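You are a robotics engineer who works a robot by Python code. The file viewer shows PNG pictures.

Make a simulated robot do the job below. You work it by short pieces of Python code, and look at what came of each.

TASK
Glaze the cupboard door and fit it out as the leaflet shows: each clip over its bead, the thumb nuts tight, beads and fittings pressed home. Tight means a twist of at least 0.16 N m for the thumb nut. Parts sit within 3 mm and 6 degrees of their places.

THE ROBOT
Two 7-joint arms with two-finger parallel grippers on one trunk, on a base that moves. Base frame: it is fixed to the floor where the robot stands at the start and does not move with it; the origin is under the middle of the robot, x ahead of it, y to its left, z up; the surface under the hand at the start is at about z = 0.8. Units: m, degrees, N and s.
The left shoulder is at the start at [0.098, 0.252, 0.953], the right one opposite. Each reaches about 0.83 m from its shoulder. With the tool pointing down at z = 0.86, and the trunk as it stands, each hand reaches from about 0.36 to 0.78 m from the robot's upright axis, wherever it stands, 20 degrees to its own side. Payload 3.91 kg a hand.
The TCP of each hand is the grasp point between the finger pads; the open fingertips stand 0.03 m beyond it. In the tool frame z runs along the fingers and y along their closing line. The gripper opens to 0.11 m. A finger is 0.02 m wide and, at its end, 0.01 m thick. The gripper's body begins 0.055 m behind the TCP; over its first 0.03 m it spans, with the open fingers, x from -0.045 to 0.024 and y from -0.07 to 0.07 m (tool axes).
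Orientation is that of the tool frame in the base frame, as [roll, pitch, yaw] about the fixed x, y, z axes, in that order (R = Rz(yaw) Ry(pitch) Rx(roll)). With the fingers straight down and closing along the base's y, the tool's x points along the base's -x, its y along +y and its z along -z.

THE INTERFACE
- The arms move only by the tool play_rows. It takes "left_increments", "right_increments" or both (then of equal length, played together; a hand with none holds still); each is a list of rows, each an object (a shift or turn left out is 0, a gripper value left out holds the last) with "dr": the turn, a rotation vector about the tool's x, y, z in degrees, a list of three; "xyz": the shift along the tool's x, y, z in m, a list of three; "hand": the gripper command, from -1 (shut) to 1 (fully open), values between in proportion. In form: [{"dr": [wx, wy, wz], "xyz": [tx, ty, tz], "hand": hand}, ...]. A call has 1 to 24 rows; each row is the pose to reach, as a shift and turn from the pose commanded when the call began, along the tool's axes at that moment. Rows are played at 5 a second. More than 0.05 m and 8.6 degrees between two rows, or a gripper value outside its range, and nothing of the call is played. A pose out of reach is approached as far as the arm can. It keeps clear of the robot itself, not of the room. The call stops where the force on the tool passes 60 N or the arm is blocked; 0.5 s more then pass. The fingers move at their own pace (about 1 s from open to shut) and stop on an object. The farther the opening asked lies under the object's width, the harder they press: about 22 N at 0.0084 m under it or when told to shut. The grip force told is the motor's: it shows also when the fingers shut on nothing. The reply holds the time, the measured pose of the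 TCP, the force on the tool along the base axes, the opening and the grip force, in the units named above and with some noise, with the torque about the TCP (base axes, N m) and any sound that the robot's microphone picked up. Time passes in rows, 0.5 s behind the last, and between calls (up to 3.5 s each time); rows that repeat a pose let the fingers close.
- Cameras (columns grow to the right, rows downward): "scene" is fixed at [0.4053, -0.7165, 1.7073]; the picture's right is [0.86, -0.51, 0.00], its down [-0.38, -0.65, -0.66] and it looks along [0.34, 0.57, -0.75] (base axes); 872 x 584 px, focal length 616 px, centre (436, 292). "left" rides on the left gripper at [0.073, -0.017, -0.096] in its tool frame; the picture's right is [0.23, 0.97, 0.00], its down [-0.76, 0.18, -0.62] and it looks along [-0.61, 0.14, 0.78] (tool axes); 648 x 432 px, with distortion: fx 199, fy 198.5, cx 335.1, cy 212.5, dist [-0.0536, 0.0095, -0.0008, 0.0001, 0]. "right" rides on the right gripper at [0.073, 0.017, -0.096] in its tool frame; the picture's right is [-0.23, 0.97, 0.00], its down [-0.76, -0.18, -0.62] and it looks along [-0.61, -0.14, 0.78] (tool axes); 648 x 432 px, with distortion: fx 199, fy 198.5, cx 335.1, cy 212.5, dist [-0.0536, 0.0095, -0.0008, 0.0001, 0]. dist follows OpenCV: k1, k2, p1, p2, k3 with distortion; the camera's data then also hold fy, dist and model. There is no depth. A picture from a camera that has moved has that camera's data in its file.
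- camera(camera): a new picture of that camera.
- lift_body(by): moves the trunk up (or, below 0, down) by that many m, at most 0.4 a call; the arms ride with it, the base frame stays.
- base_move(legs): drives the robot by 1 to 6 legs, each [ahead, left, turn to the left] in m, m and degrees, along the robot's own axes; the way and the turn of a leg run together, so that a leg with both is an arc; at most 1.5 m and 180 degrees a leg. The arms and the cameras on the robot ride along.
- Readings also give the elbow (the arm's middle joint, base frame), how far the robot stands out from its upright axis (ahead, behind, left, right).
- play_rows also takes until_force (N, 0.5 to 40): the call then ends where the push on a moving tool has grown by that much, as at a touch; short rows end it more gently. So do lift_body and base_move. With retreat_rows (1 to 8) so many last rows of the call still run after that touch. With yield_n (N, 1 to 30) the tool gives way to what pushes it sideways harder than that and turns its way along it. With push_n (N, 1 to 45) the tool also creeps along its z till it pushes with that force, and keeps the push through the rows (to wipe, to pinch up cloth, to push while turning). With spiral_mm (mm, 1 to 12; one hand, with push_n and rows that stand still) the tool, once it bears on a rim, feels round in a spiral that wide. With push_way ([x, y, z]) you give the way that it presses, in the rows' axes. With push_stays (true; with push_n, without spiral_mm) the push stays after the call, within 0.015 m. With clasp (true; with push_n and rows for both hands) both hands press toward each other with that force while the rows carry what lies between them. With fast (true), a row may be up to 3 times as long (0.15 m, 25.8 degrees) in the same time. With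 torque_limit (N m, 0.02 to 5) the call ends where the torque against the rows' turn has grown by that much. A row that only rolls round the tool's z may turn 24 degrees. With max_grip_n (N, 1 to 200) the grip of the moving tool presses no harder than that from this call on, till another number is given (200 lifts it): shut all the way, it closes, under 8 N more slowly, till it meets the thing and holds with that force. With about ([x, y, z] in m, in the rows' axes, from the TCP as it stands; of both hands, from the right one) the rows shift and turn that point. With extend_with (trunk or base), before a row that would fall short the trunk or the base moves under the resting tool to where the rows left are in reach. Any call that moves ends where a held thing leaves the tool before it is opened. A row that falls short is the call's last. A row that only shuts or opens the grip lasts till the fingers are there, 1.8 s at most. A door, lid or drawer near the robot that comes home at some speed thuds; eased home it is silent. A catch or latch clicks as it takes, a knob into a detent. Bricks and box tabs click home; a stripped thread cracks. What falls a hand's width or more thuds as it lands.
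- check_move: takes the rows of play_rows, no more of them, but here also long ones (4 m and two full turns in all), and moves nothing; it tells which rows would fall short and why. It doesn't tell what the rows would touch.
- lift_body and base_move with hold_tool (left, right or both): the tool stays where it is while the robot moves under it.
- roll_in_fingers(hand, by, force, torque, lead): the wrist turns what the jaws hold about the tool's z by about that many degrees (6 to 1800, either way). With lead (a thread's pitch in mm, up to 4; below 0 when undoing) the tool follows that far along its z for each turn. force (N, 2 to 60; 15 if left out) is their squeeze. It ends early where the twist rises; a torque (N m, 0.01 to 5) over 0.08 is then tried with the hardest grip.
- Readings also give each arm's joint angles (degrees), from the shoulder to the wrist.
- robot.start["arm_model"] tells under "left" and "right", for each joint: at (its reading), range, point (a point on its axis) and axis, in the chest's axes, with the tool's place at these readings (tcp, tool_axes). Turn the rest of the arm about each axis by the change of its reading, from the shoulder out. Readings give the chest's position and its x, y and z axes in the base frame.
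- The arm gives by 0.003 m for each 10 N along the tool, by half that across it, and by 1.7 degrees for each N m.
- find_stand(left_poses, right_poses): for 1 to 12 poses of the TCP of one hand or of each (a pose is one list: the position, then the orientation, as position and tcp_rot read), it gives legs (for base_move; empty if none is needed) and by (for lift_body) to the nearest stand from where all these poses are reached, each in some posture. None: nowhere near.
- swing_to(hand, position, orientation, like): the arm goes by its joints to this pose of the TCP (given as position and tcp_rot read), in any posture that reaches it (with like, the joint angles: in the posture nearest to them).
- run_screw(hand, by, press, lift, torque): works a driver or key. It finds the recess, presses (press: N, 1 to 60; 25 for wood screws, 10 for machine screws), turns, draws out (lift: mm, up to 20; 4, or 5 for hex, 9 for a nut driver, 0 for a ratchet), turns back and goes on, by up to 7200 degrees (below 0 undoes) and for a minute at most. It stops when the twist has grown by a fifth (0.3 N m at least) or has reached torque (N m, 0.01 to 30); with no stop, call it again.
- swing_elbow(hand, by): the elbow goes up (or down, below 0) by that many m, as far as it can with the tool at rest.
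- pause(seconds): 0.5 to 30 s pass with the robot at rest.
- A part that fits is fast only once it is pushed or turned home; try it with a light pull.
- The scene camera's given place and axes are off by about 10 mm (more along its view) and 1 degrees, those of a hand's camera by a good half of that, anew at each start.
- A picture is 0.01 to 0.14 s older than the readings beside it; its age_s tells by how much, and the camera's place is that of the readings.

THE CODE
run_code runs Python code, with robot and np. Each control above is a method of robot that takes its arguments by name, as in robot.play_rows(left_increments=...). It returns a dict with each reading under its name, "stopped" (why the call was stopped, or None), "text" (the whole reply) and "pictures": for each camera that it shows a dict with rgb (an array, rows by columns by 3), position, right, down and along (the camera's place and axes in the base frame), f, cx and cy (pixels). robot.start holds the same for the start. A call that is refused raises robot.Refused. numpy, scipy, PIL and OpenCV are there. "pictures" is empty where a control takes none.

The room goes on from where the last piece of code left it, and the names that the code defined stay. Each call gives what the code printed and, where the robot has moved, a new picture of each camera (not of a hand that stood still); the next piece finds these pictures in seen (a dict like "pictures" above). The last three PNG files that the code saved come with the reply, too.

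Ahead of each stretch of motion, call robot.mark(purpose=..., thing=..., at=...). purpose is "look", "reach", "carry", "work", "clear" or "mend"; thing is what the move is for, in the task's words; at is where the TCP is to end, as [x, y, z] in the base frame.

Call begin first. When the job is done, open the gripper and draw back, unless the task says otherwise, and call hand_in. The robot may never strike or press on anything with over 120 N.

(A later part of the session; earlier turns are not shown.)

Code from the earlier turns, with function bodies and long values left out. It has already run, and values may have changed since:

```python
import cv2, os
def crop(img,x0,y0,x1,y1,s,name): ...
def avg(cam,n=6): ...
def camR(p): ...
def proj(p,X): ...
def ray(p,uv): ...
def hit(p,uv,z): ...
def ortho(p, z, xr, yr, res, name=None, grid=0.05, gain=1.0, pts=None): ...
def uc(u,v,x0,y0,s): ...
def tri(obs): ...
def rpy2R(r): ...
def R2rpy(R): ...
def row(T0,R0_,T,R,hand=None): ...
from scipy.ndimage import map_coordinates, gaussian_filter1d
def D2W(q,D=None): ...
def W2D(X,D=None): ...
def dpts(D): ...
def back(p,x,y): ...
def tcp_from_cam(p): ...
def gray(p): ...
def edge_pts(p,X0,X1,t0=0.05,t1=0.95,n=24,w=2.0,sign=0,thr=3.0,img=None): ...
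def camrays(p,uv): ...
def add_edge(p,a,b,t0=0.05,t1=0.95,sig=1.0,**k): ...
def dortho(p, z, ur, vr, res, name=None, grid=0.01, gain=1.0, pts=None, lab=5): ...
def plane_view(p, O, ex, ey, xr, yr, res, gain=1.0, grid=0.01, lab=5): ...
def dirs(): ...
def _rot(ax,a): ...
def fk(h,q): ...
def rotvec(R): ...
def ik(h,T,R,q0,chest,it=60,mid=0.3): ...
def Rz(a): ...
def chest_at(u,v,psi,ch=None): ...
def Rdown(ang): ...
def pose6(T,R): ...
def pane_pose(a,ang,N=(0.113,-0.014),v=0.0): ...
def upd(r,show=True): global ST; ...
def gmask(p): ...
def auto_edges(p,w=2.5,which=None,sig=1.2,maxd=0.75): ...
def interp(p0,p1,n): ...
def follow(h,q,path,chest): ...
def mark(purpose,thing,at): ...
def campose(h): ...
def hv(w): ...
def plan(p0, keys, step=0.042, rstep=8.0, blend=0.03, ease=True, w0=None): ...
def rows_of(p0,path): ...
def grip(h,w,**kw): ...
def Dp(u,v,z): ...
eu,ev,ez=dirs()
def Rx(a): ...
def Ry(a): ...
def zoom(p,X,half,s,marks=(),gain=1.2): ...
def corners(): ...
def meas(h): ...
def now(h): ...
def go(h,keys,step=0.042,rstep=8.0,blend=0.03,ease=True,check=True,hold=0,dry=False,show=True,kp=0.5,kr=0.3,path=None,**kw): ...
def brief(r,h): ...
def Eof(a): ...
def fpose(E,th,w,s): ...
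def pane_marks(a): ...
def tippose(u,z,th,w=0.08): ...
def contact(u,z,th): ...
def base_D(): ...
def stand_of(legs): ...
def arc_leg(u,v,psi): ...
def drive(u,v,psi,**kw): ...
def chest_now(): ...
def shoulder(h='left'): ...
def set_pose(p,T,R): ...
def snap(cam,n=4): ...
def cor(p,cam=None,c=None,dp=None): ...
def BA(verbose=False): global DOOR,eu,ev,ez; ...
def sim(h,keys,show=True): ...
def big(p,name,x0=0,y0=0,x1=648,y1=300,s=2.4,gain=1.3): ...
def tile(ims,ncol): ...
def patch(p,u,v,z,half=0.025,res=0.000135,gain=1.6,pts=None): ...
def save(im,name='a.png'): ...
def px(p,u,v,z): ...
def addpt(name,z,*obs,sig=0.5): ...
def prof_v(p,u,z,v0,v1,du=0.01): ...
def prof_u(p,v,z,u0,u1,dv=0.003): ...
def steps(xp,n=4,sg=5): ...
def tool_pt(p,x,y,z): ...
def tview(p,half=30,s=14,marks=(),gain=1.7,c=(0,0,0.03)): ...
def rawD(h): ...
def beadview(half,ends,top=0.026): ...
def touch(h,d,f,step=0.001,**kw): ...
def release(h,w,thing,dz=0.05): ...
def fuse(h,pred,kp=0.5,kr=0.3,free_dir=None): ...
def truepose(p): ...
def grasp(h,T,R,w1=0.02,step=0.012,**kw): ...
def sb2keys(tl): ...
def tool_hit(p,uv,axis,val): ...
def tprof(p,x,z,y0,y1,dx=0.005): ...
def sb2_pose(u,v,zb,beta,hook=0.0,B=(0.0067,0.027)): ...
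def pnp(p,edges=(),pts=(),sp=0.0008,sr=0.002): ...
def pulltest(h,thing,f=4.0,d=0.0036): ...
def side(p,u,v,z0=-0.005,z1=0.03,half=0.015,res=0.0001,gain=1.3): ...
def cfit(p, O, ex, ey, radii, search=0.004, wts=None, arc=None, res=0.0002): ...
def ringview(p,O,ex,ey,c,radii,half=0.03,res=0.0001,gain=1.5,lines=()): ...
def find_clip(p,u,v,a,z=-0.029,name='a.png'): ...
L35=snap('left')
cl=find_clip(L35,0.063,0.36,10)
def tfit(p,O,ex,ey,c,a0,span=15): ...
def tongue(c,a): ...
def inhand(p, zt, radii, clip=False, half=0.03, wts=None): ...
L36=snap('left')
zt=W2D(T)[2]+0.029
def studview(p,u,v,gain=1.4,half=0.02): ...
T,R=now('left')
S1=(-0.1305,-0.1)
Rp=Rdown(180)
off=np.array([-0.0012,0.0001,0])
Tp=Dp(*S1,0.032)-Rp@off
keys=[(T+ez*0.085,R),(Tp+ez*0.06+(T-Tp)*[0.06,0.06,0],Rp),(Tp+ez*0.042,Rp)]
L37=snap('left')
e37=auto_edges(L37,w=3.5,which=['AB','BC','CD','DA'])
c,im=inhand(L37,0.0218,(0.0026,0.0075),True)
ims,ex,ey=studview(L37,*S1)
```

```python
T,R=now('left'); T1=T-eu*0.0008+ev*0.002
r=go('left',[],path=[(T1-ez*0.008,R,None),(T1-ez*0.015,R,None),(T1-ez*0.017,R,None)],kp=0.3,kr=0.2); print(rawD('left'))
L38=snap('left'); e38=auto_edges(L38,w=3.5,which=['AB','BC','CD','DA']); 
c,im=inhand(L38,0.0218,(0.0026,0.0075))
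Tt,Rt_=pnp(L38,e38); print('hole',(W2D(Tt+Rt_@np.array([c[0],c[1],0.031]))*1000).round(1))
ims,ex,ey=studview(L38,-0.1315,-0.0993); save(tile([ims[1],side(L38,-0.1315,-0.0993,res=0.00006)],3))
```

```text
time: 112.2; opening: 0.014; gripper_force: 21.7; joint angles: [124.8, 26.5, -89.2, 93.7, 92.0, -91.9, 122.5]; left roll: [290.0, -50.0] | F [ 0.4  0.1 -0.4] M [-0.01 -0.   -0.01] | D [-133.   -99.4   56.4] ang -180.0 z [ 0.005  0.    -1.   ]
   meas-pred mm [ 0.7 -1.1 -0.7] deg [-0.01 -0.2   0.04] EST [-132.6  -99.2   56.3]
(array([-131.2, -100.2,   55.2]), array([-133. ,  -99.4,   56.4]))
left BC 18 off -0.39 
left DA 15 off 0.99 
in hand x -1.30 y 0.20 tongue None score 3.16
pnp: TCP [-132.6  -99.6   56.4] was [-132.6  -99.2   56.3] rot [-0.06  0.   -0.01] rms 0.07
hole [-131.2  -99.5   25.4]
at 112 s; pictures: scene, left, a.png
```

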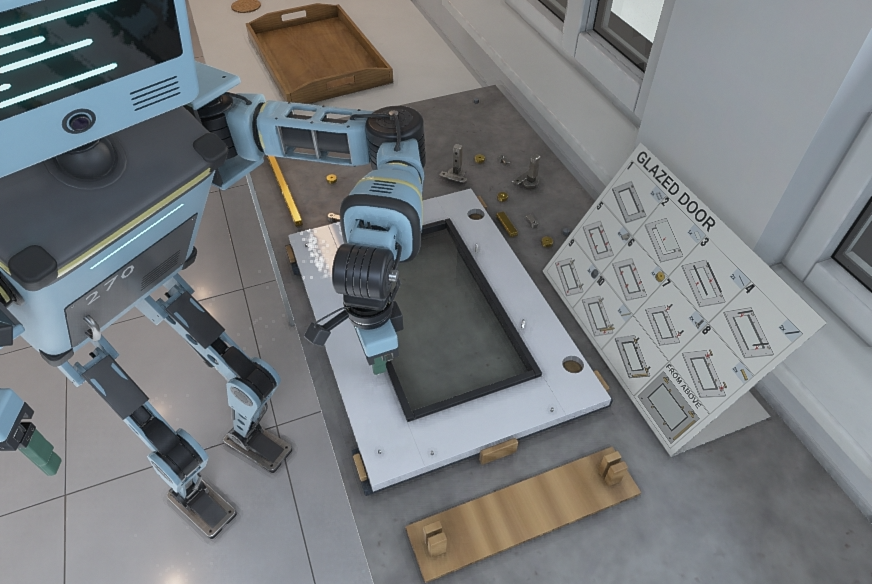

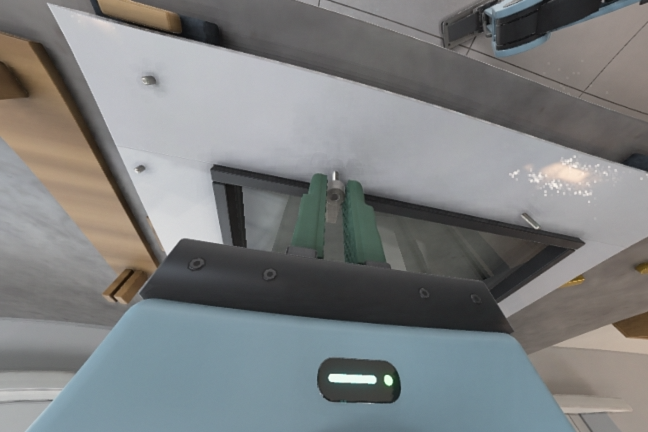

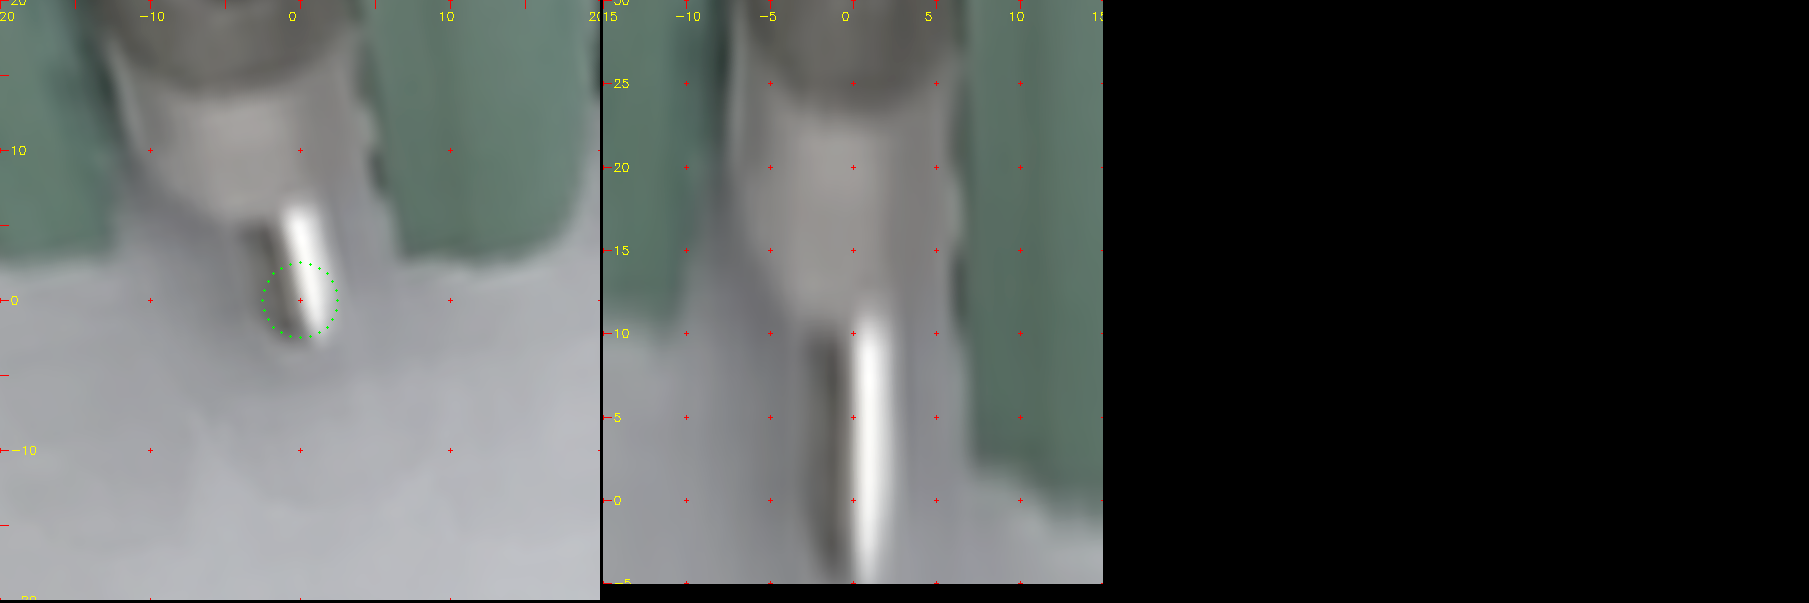

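```python
T,R=now('left'); T1=T-eu*0.0005+ev*0.0004
path=[(T1-ez*d,R,None) for d in (0.001,0.0025,0.004,0.006,0.009,0.013,0.017,0.021,0.024,0.0265,0.029)]
r=go('left',[],path=path,until_force=3.0,kp=0.0,kr=0.0); print(rawD('left'))
L39=snap('left'); c,im=inhand(L39,0.0218,(0.0026,0.0075)); save(im)
```

```text
time: 113.7; opening: 0.014; gripper_force: 21.7; joint angles: [124.4, 26.5, -89.2, 94.0, 91.6, -91.7, 122.7]; left roll: [290.0, -50.0]; stopped in row 5 (left hand): the force on the tool changed by as much as was asked; the commanded pose now lies on the row's line, as far along as the tool got | F [ 1.6 -0.2  0.4] M [ 0.02 -0.03 -0.03] | D [-133.2  -99.5   52.1] ang -180.0 z [ 0.005 -0.002 -1.   ]
   meas-pred mm [ 0.  -0.4 -0.1] deg [-0.06 -0.14  0.05] EST [-133.1  -98.8   51.8]
(array([-132.9,  -98.8,   51.5]), array([-133.2,  -99.5,   52.1]))
in hand x -1.30 y 0.20 tongue None score 3.24
at 114 s; pictures: scene, left, a.png
```

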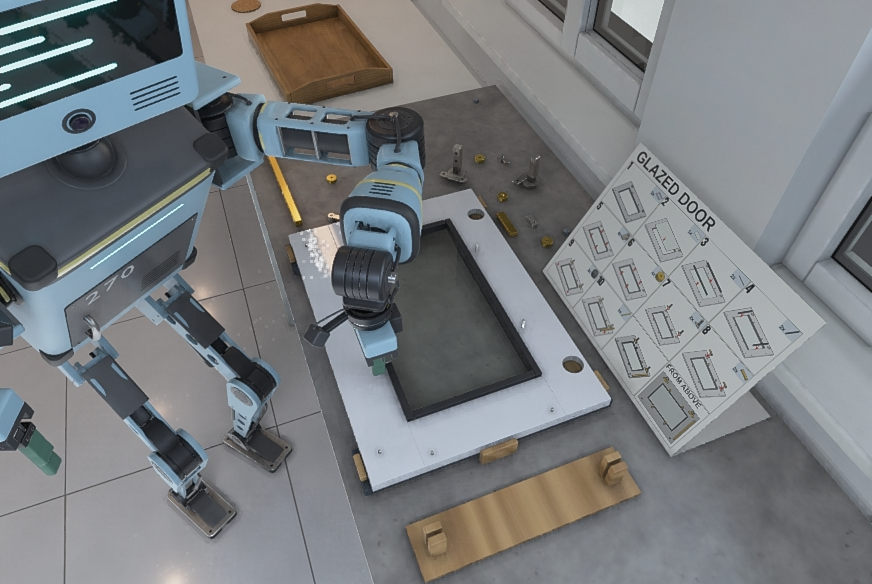

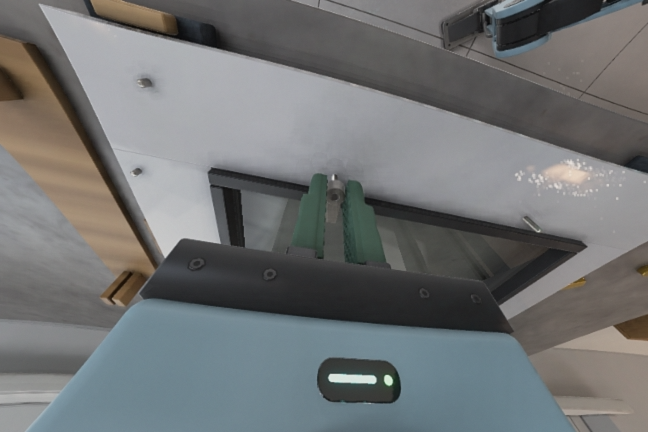

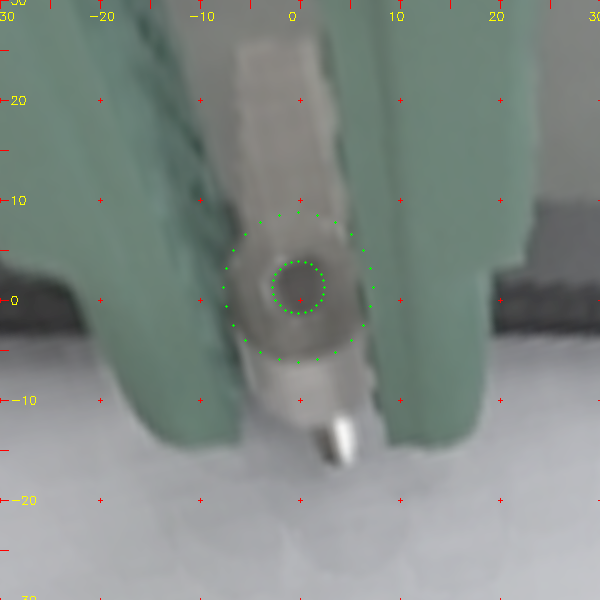

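```python
T,R=now('left'); T1=T+eu*0.0008
path=[(T1+ez*0.0002,R,None)]+[(T1-ez*d,R,None) for d in (0.001,0.0025,0.005,0.009,0.013,0.017,0.020,0.0225,0.025)]
r=go('left',[],path=path,until_force=4.0,kp=0.0,kr=0.0); print(rawD('left'))
L39=snap('left'); c,im=inhand(L39,0.0218,(0.0026,0.0075)); save(im)
```

```text
time: 116.2; opening: 0.014; gripper_force: 22.1; joint angles: [122.4, 26.7, -89.9, 94.2, 89.7, -90.2, 122.7]; left roll: [290.0, -50.0]; stopped in row 10 (left hand): the force on the tool changed by as much as was asked; the commanded pose now lies on the row's line, as far along as the tool got | F [-0.2 -0.8 -0.6] M [-0.04  0.01 -0.01] | D [-132.   -98.2   33.3] ang -180.0 z [ 0.005 -0.002 -1.   ]
   meas-pred mm [ 0.8 -0.2 -0. ] deg [-0.06 -0.14  0.04] EST [-132.3  -98.8   32.3]
(array([-131. ,  -99.6,   31.4]), array([-132. ,  -98.2,   33.3]))
in hand x -1.20 y 0.10 tongue None score 3.06
at 116 s; pictures: scene, left, a.png
```

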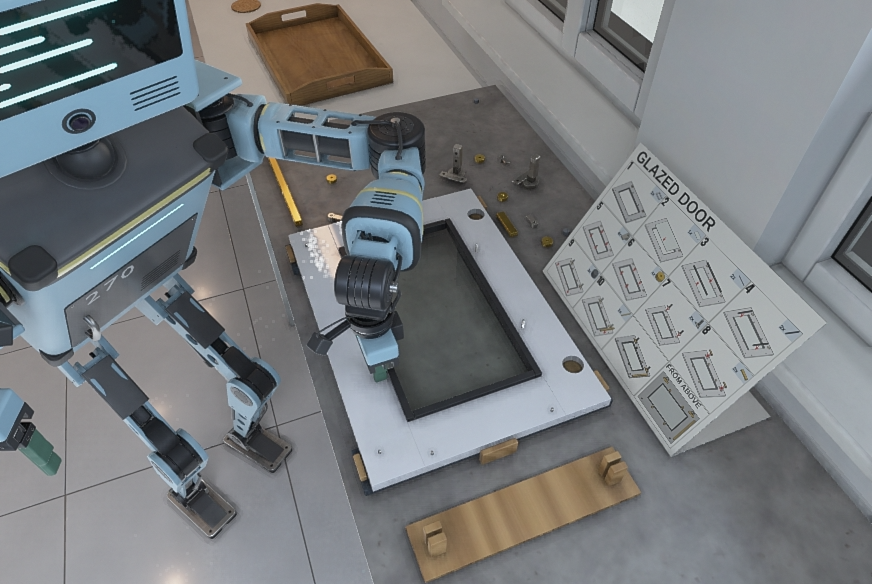

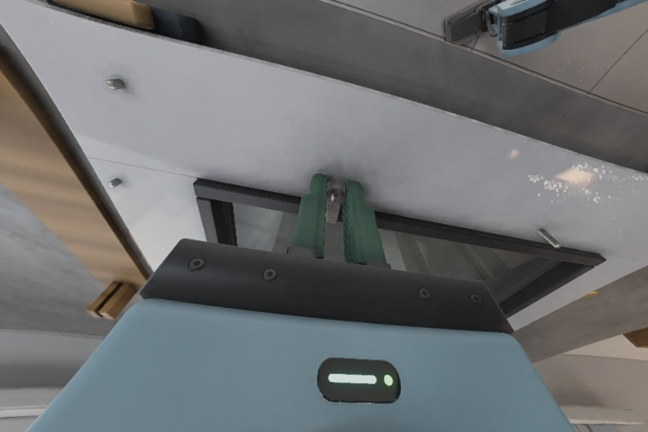

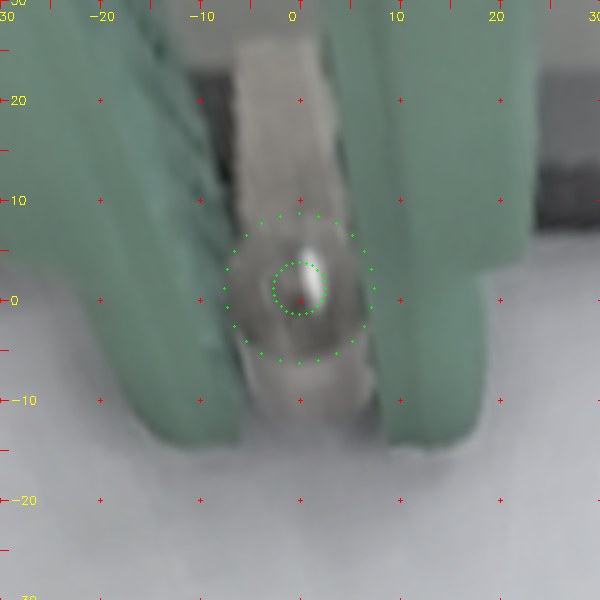

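```python
T,R=now('left'); mark('work','clip',T)
r=go('left',[],path=[(T-ez*d,R,None) for d in (0.0015,0.003,0.0045,0.006)],until_force=9.0,kp=0.0,kr=0.0,check=False); print(rawD('left'))
L40=snap('left'); save(dortho(L40,0.009,(-0.16,-0.09),(-0.135,-0.065),0.0001,None,gain=1.5,lab=1))
```

```text
time: 117.8; opening: 0.014; gripper_force: 22.3; joint angles: [122.2, 26.7, -89.8, 94.2, 89.5, -90.3, 122.7]; left roll: [290.0, -50.0]; stopped in row 4 (left hand): the force on the tool changed by as much as was asked; the commanded pose now lies on the row's line, as far along as the tool got | F [ 0.2 -0.2  0.8] M [0.02 0.01 0.02] | D [-131.4  -97.1   30.6] ang -180.0 z [ 0.005 -0.002 -1.   ]
   meas-pred mm [ 0.4  1.1 -0. ] deg [-0.04 -0.17  0.  ] EST [-132.3  -98.8   31.4]
(array([-132.3,  -98.2,   32.2]), array([-131.4,  -97.1,   30.6]))
at 118 s; pictures: scene, a.png
```

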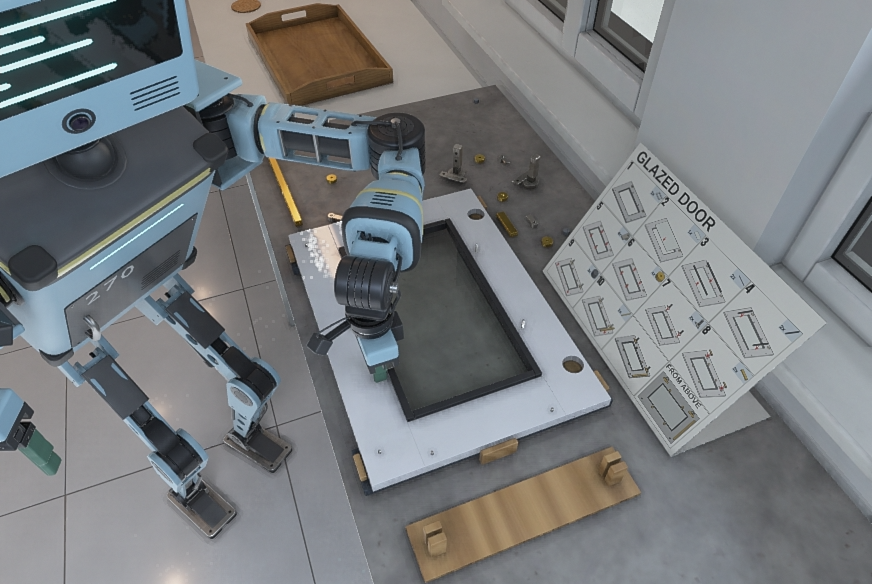

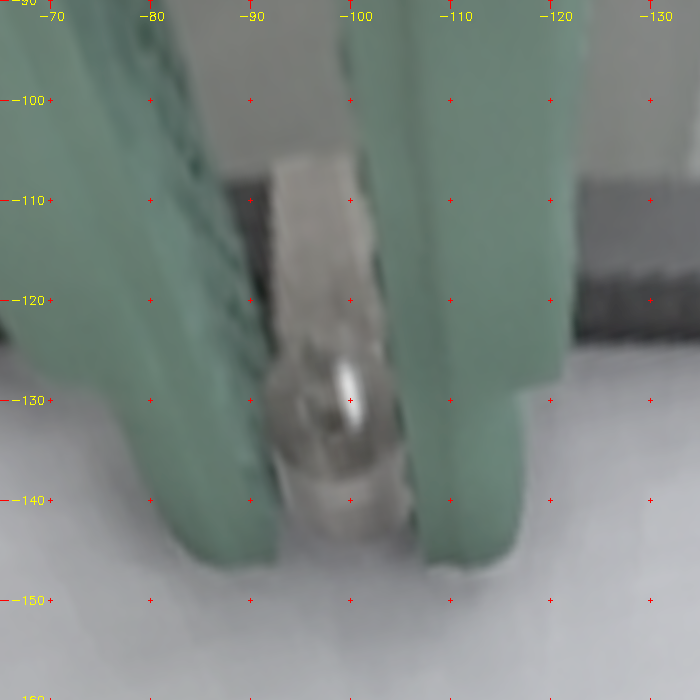

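```python
release('left',0.023,'clip')
T,R=now('left')
g=(0.328,0.389); Rg=Rdown(93)
mark('reach','clip',Dp(*g,-0.0063))
keys=[(T+ez*0.06,R,0.026),(Dp(0.10,0.17,0.115),Rdown(135),0.03),(Dp(0.30,0.37,0.10),Rdown(97)),(Dp(*g,0.06),Rg),(Dp(*g,0.02),Rg)]
r=go('left',keys,blend=0.02); print(rawD('left'))
L41=snap('left'); cl=find_clip(L41,*g,-87)
P41=snap('scene'); save(patch(P41,-0.122,-0.1,0.009,half=0.03,res=0.0001,gain=1.2),'b.png')
```

```text
time: 118.3; mean force: [0.07, -0.17, 0.61]; opening: 0.023; gripper_force: 0.1; joint angles: [122.2, 26.7, -89.8, 94.2, 89.6, -90.3, 122.7]; left roll: [290.0, -50.0] | F [-0.2  0.2  0.3] M [ 0.01  0.02 -0.03] | D [-131.4  -97.1   30.5] ang -180.0 z [ 0.005  0.    -1.   ]
time: 122.7; opening: 0.0303; gripper_force: 0.1; joint angles: [113.6, 82.4, -82.3, 51.6, 89.6, -88.9, -62.6]; left roll: [110.0, -230.0] | F [-0.8 -0.1 -0.2] M [-0.02 -0.01  0.03] | D [329.4 389.5  20.2] ang 93.1 z [-0.005  0.001 -1.   ]
   meas-pred mm [ 1.8  1.  -0.2] deg [0.12 0.23 0.15] EST [329.4 389.5  19.9]
(array([330.2, 390.4,  19.5]), array([329.4, 389.5,  20.2]))
clip at 326.2 389.6 tongue -86.75 score 5.16
at 123 s; pictures: scene, left, a.png, b.png
```

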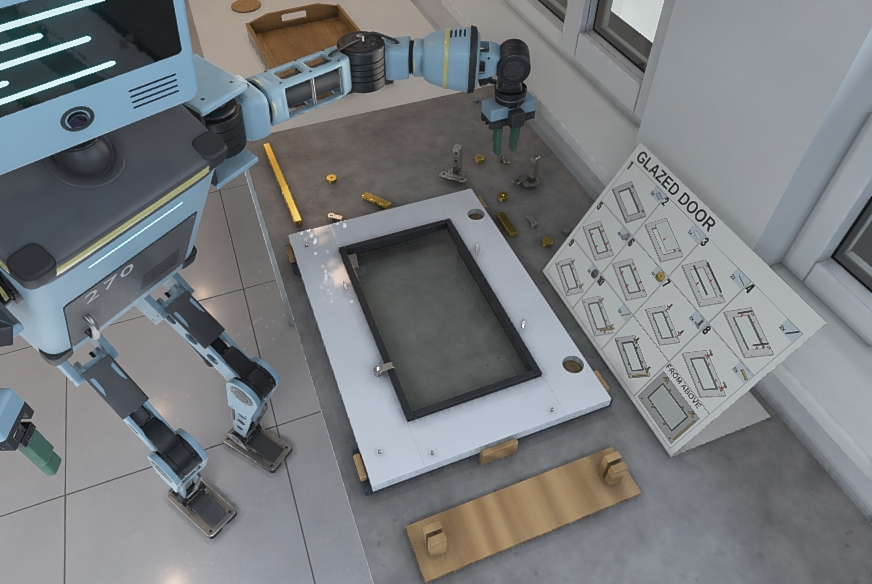

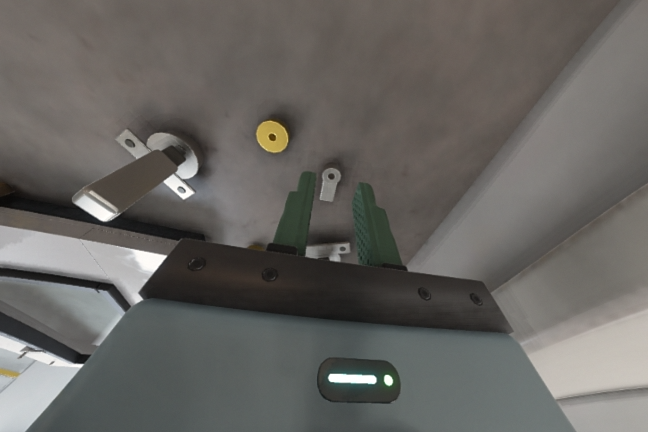

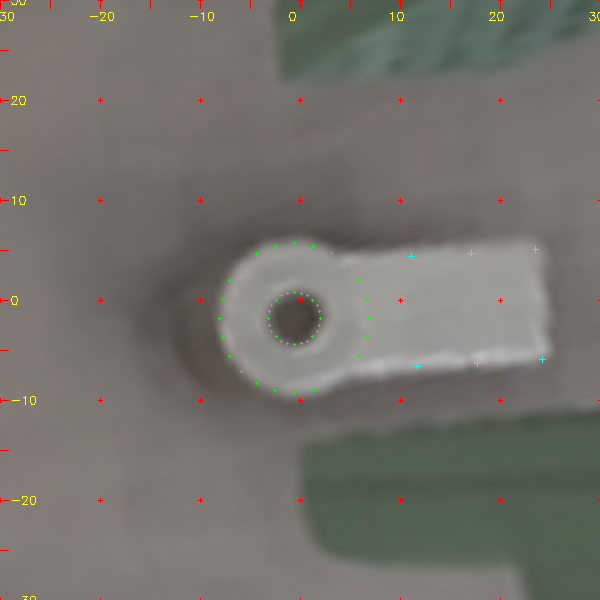

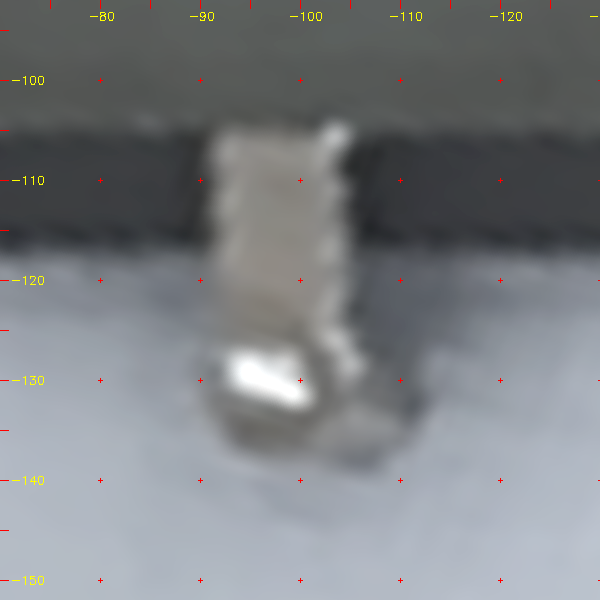

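```python
def pick_small(u,v,ang,thing,ztop,radii,clip=False,zg=-0.0063,w1=0.024):
    mark('reach',thing,Dp(u,v,zg))
    r=grasp('left',Dp(u,v,zg),Rdown(ang),w1=w1); 
    p=snap('left'); zm=(W2D(now('left')[0])[2]+W2D(meas('left')[0])[2])/2; zt=zm-ztop
    c,im=inhand(p,zt,radii,clip); return c,zt,im
def hover_look(S,zt,radii,clip=False):
    p=snap('left'); e=auto_edges(p,w=3.5,which=['AB','BC','CD','DA'])
    c,im=inhand(p,zt,radii); Tt,Rt=pnp(p,e)
    H=W2D(Tt+Rt@np.array([c[0],c[1],zt+0.009])); print('hole',(H*1000).round(1))
    ims,ex,ey=studview(p,*S); print('picture right =',np.round([ex@eu,ex@ev],2),'up =',np.round([ey@eu,ey@ev],2))
    save(tile([im,ims[1],side(p,*S,res=0.00006)],3)); return p,H
c,zt,im=pick_small(cl[0],cl[1],180+cl[2],'clip',-0.029,(0.0026,0.0075),True); save(im,'b.png')
T,R=now('left'); S2=(0.131,-0.099); Rp=Rdown(0)
Tp=Dp(*S2,0.0315)-Rp@np.array([c[0],c[1],0])
mark('carry','clip',Tp)
keys=[(T+ez*0.07,R),(Dp(0.27,0.33,0.115),Rdown(80)),(Dp(0.14,-0.04,0.10),Rdown(10)),(Tp+ez*0.05,Rp),(Tp+ez*0.031,Rp)]
r=go('left',keys,blend=0.02); print(rawD('left'))
L42,H=hover_look(S2,zt,(0.0026,0.0075))
```

```text
time: 124.3; opening: 0.0137; gripper_force: 21.9; joint angles: [109.7, 83.4, -83.2, 54.0, 92.1, -84.3, -61.3]; left roll: [110.0, -230.0] | F [ 0.9 -0.7  0. ] M [-0.01  0.01 -0.01] | D [324.5 390.1  -4.3] ang 93.1 z [ 0.003  0.    -1.   ]
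   meas-pred mm [-1.5 -0.6  1.3] deg [ 0.03 -0.19 -0.11] EST [325.2 389.3  -5.5]
in hand x 0.20 y 0.30 tongue 4.75 score 4.12
time: 128.1; opening: 0.0137; gripper_force: 21.6; joint angles: [122.8, 28.6, -83.7, 46.9, 85.5, -94.9, -106.7]; left roll: [60.0, -280.0] | F [-0.1 -0.8 -0.4] M [ 0.02 -0.02  0.01] | D [131.2 -98.3  64.3] ang 0.1 z [ 0.007  0.    -1.   ]
   meas-pred mm [1.1 0.1 0.9] deg [ 0.02 -0.36  0.13] EST [131.5 -98.6  62.9]
(array([132.7, -98.8,  62.4]), array([131.2, -98.3,  64.3]))
left BC 13 off -1.48 
left DA 14 off 0.37 
in hand x 0.20 y 0.30 tongue None score 4.36
pnp: TCP [131.6 -99.1  62.7] was [131.5 -98.6  62.9] rot [-0.09 -0.04  0.02] rms 0.15
hole [131.9 -99.4  29.9]
picture right = [-0.  1.] up = [-1. -0.]
at 128 s; pictures: scene, left, b.png, a.png
```

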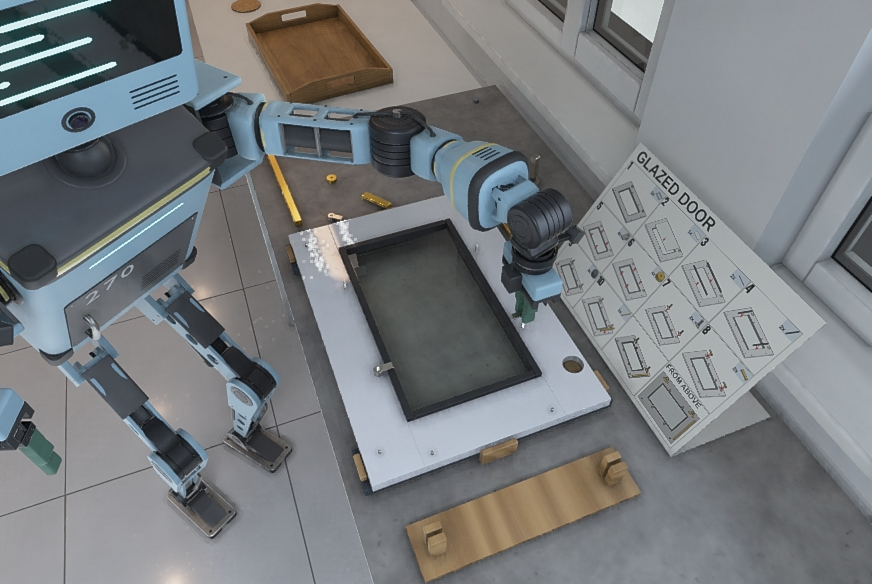

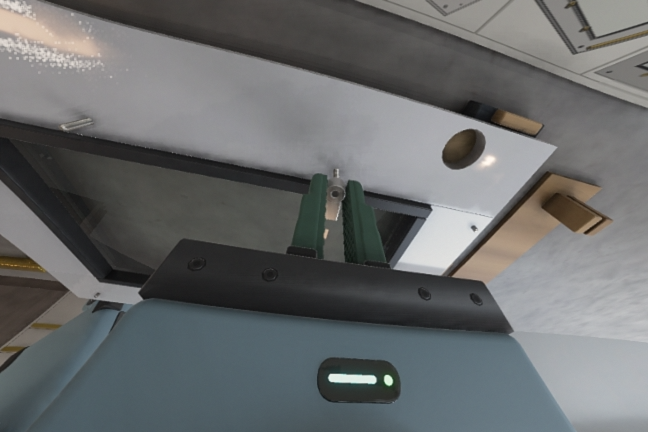

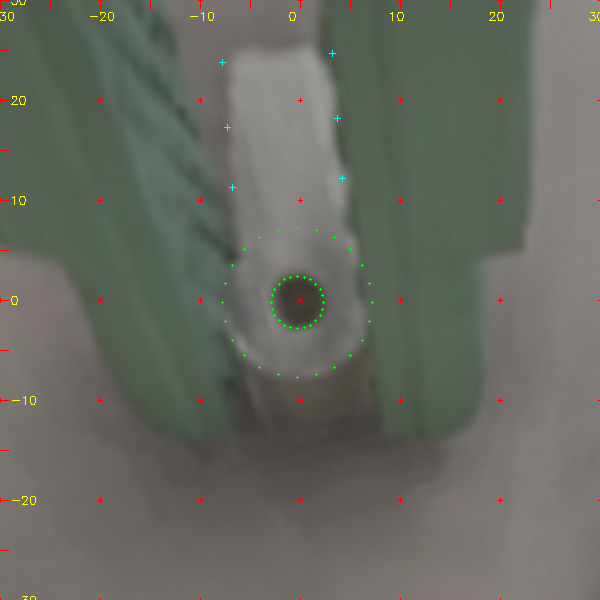

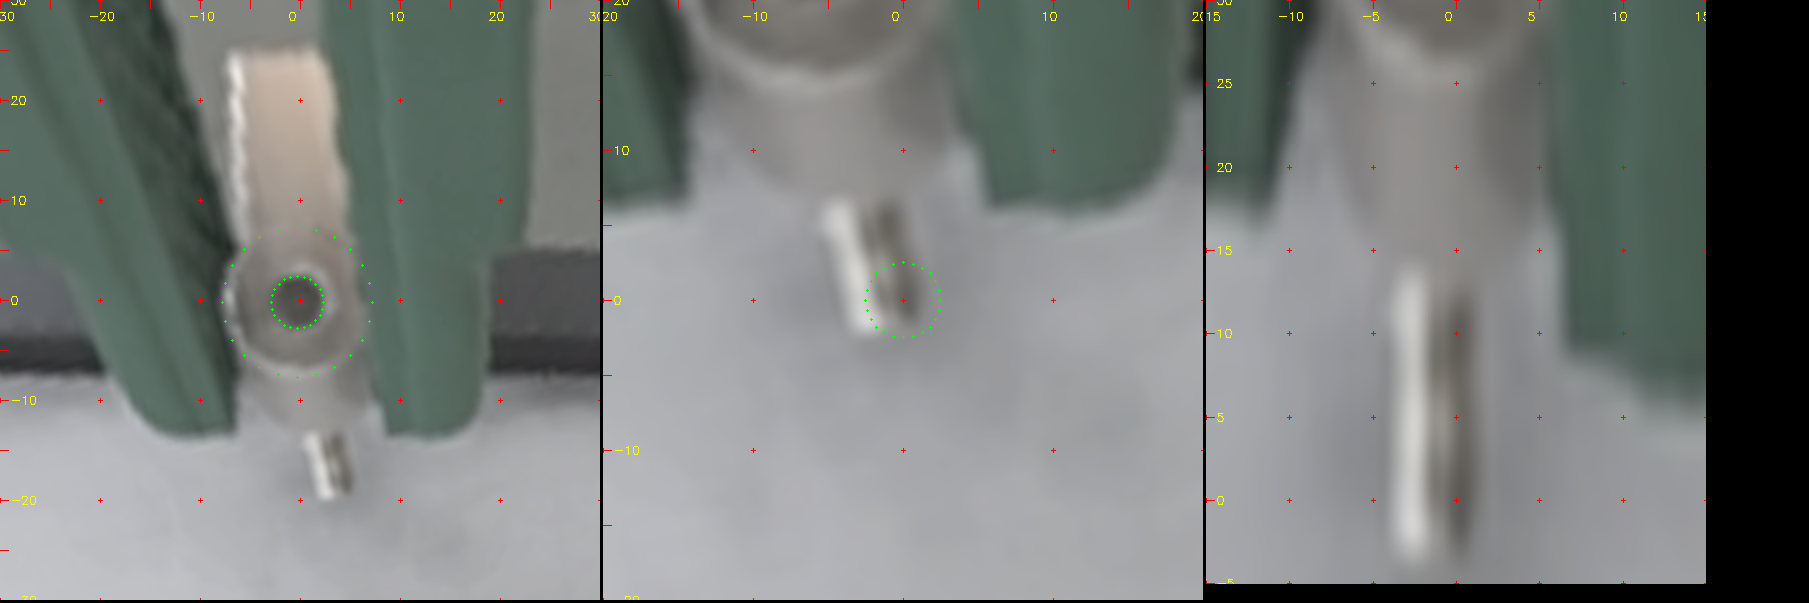

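```python
def slide_on(du,dv,dang,zend,f=4.0,first=(0.003,0.006,0.0085,0.0105,0.0125),step=0.004):
    T,R=now('left'); T1=T+eu*du+ev*dv; R1=Rz(dang)@R; z0=W2D(T)[2]
    ds=list(first)
    while z0-ds[-1]>zend+1e-4: ds.append(min(ds[-1]+(step if z0-ds[-1]-zend>0.009 else 0.0025),z0-zend))
    r=go('left',[],path=[(T1-ez*d,R1,None) for d in ds],until_force=f,kp=0.0,kr=0.0); print(rawD('left')); return r
r=slide_on(-0.0015,-0.0008,-2.2,0.027,f=5.0)
L43=snap('left'); save(dortho(L43,0.009,(0.09,0.16),(-0.135,-0.065),0.0001,None,gain=1.5,lab=1))
```

```text
time: 131.0; opening: 0.0137; gripper_force: 21.3; joint angles: [119.8, 28.6, -83.2, 46.9, 84.5, -92.6, -109.0]; left roll: [60.0, -280.0]; stopped in row 12 (left hand): the force on the tool changed by as much as was asked; the commanded pose now lies on the row's line, as far along as the tool got | F [-0.2 -0.5  0.8] M [0.04 0.02 0.01] | D [130.1 -98.9  35.7] ang -2.1 z [-0.002  0.004 -1.   ]
   meas-pred mm [0.1 0.3 0.1] deg [0.15 0.1  0.03] EST [130.  -99.4  34. ]
(array([129.9, -99.5,  32.4]), array([130.1, -98.9,  35.7]))
at 131 s; pictures: scene, left, a.png
```

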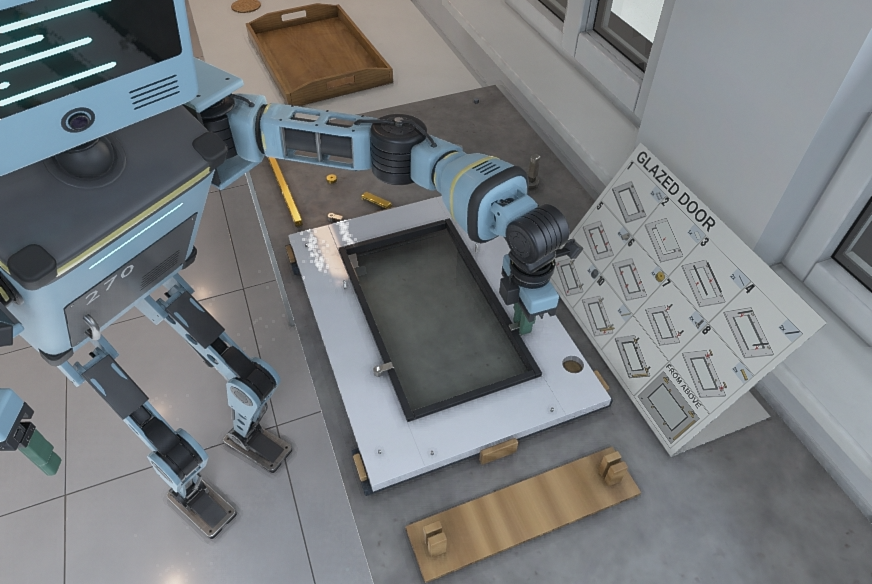

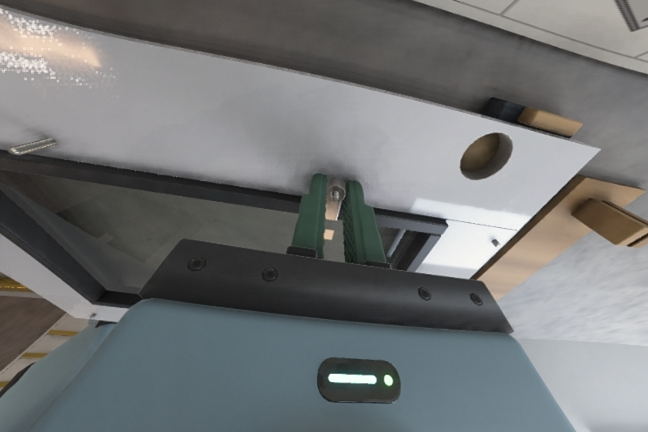

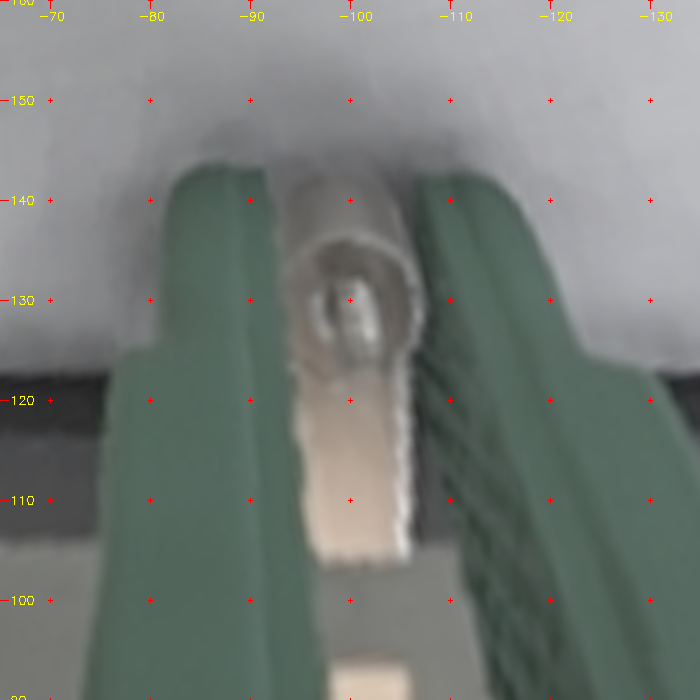

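```python
release('left',0.023,'clip')
T,R=now('left')
g=(0.293,0.1615); Rg=Rdown(98)
mark('reach','clip',Dp(*g,-0.0063))
keys=[(T+ez*0.045,R,0.026),(Dp(0.19,0.03,0.095),Rdown(45),0.03),(Dp(0.28,0.15,0.075),Rdown(92)),(Dp(*g,0.05),Rg),(Dp(*g,0.02),Rg)]
r=go('left',keys,blend=0.02); print(rawD('left'))
L44=snap('left'); cl=find_clip(L44,*g,98)
P44=snap('scene'); save(patch(P44,0.122,-0.1,0.009,half=0.03,res=0.0001,gain=1.2),'b.png')
```

```text
time: 131.6; mean force: [0.37, 0.07, -0.05]; opening: 0.0231; gripper_force: 0.1; joint angles: [119.8, 28.3, -83.2, 46.6, 84.5, -92.6, -109.0]; left roll: [60.0, -280.0] | F [-0.  -0.5 -0.7] M [-0.02  0.03 -0.04] | D [ 129.1 -100.7   33.9] ang -2.2 z [ 0.     0.002 -1.   ]
time: 135.3; opening: 0.0291; gripper_force: 0.1; joint angles: [114.5, 61.0, -78.4, 53.6, 84.1, -91.7, -34.6]; left roll: [130.0, -200.0] | F [0.1 0.4 0. ] M [-0.    0.02  0.03] | D [292.2 162.2  20.5] ang 98.0 z [ 0.001  0.002 -1.   ]
   meas-pred mm [-0.3 -0.1 -0.2] deg [0.08 0.01 0.05] EST [292.8 161.5  19.9]
(array([293.2, 160.6,  19.1]), array([292.2, 162.2,  20.5]))
clip at 292.6 159.9 tongue 94.75 score 4.17
at 135 s; pictures: scene, left, a.png, b.png
```

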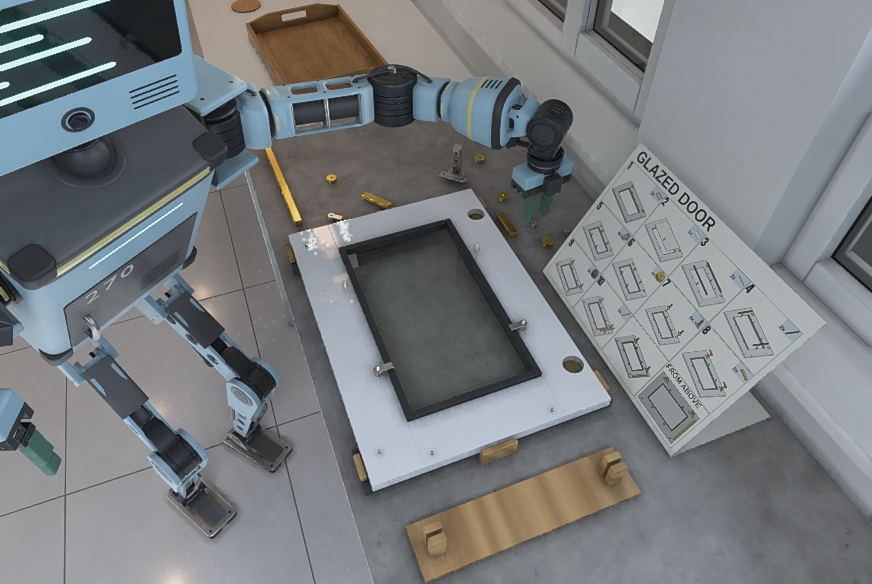

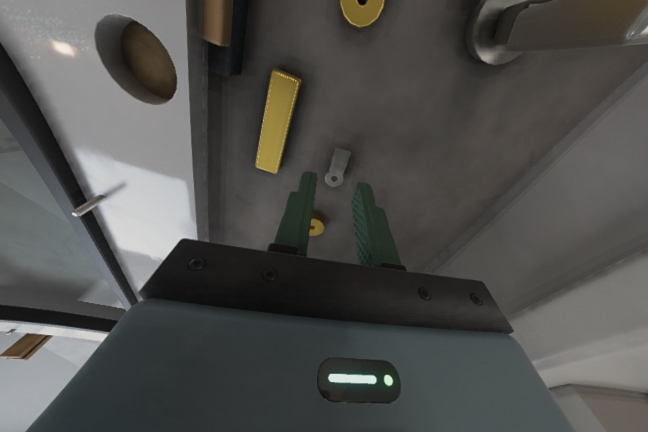

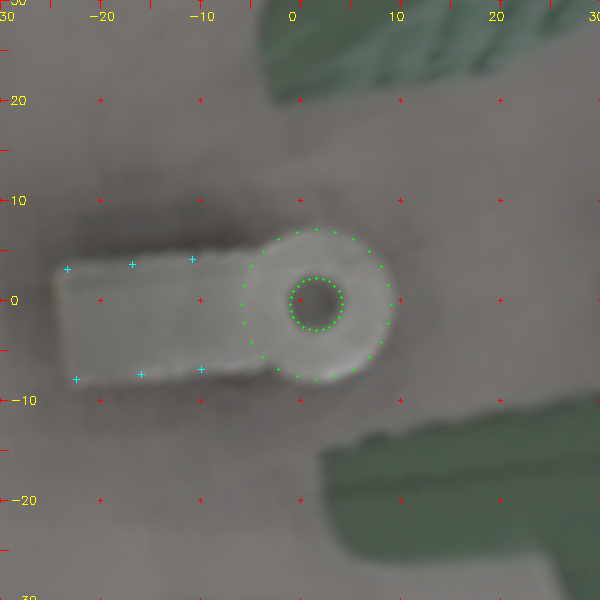

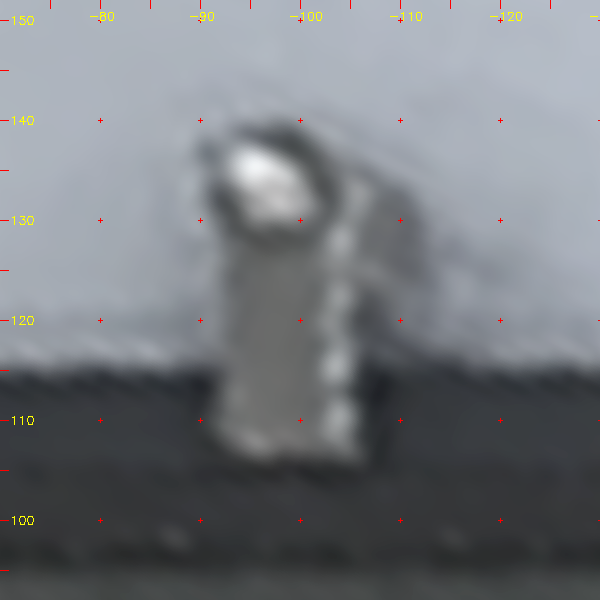

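```python
c,zt,im=pick_small(cl[0],cl[1],cl[2],'clip',-0.029,(0.0026,0.0075),False); save(im,'b.png')
T,R=now('left'); S3=(0.131,0.0995); Rp=Rdown(180)
Tp=Dp(*S3,0.0315)-Rp@np.array([c[0],c[1],0])
mark('carry','clip',Tp)
keys=[(T+ez*0.06,R),(Dp(0.25,0.15,0.09),Rdown(115)),(Tp+ez*0.055+ev*0.012+eu*0.01,Rdown(176)),(Tp+ez*0.033+ev*0.007,Rp)]
r=go('left',keys,blend=0.02); print(rawD('left'))
L45,H=hover_look(S3,zt,(0.0026,0.0075))
```

```text
time: 136.8; opening: 0.014; gripper_force: 21.6; joint angles: [111.4, 60.2, -78.2, 52.5, 84.3, -88.7, -38.2]; left roll: [130.0, -210.0] | F [ 0.8 -0.2 -0.1] M [0.03 0.02 0.  ] | D [291.9 160.9  -6.6] ang 95.0 z [-0.     0.002 -1.   ]
   meas-pred mm [-0.1  0.4 -0.5] deg [0.1  0.03 0.16] EST [292.5 160.1  -6.6]
in hand x 0.10 y 0.30 tongue None score 2.92
time: 140.1; opening: 0.014; gripper_force: 22.1; joint angles: [118.5, 67.6, -79.4, 94.7, 89.4, -97.2, 82.0]; left roll: [250.0, -90.0] | F [-0.8 -0.2 -0.9] M [-0.    0.01  0.01] | D [131.4 106.9  65.9] ang 179.9 z [-0.007  0.002 -1.   ]
   meas-pred mm [-0.2  1.   1.2] deg [ 0.09  0.4  -0.09] EST [131.  106.8  65.3]
(array([130.4, 107.5,  65.5]), array([131.4, 106.9,  65.9]))
left BC 17 off 0.34 
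left CD 25 off 0.13 
in hand x 0.00 y 0.00 tongue None score 3.72
pnp: TCP [131.1 106.8  65.4] was [131.  106.8  65.3] rot [ 0.03 -0.01 -0.03] rms 0.1
hole [131.1 106.8  34.1]
picture right = [-0. -1.] up = [ 1. -0.]
at 140 s; pictures: scene, left, b.png, a.png
```

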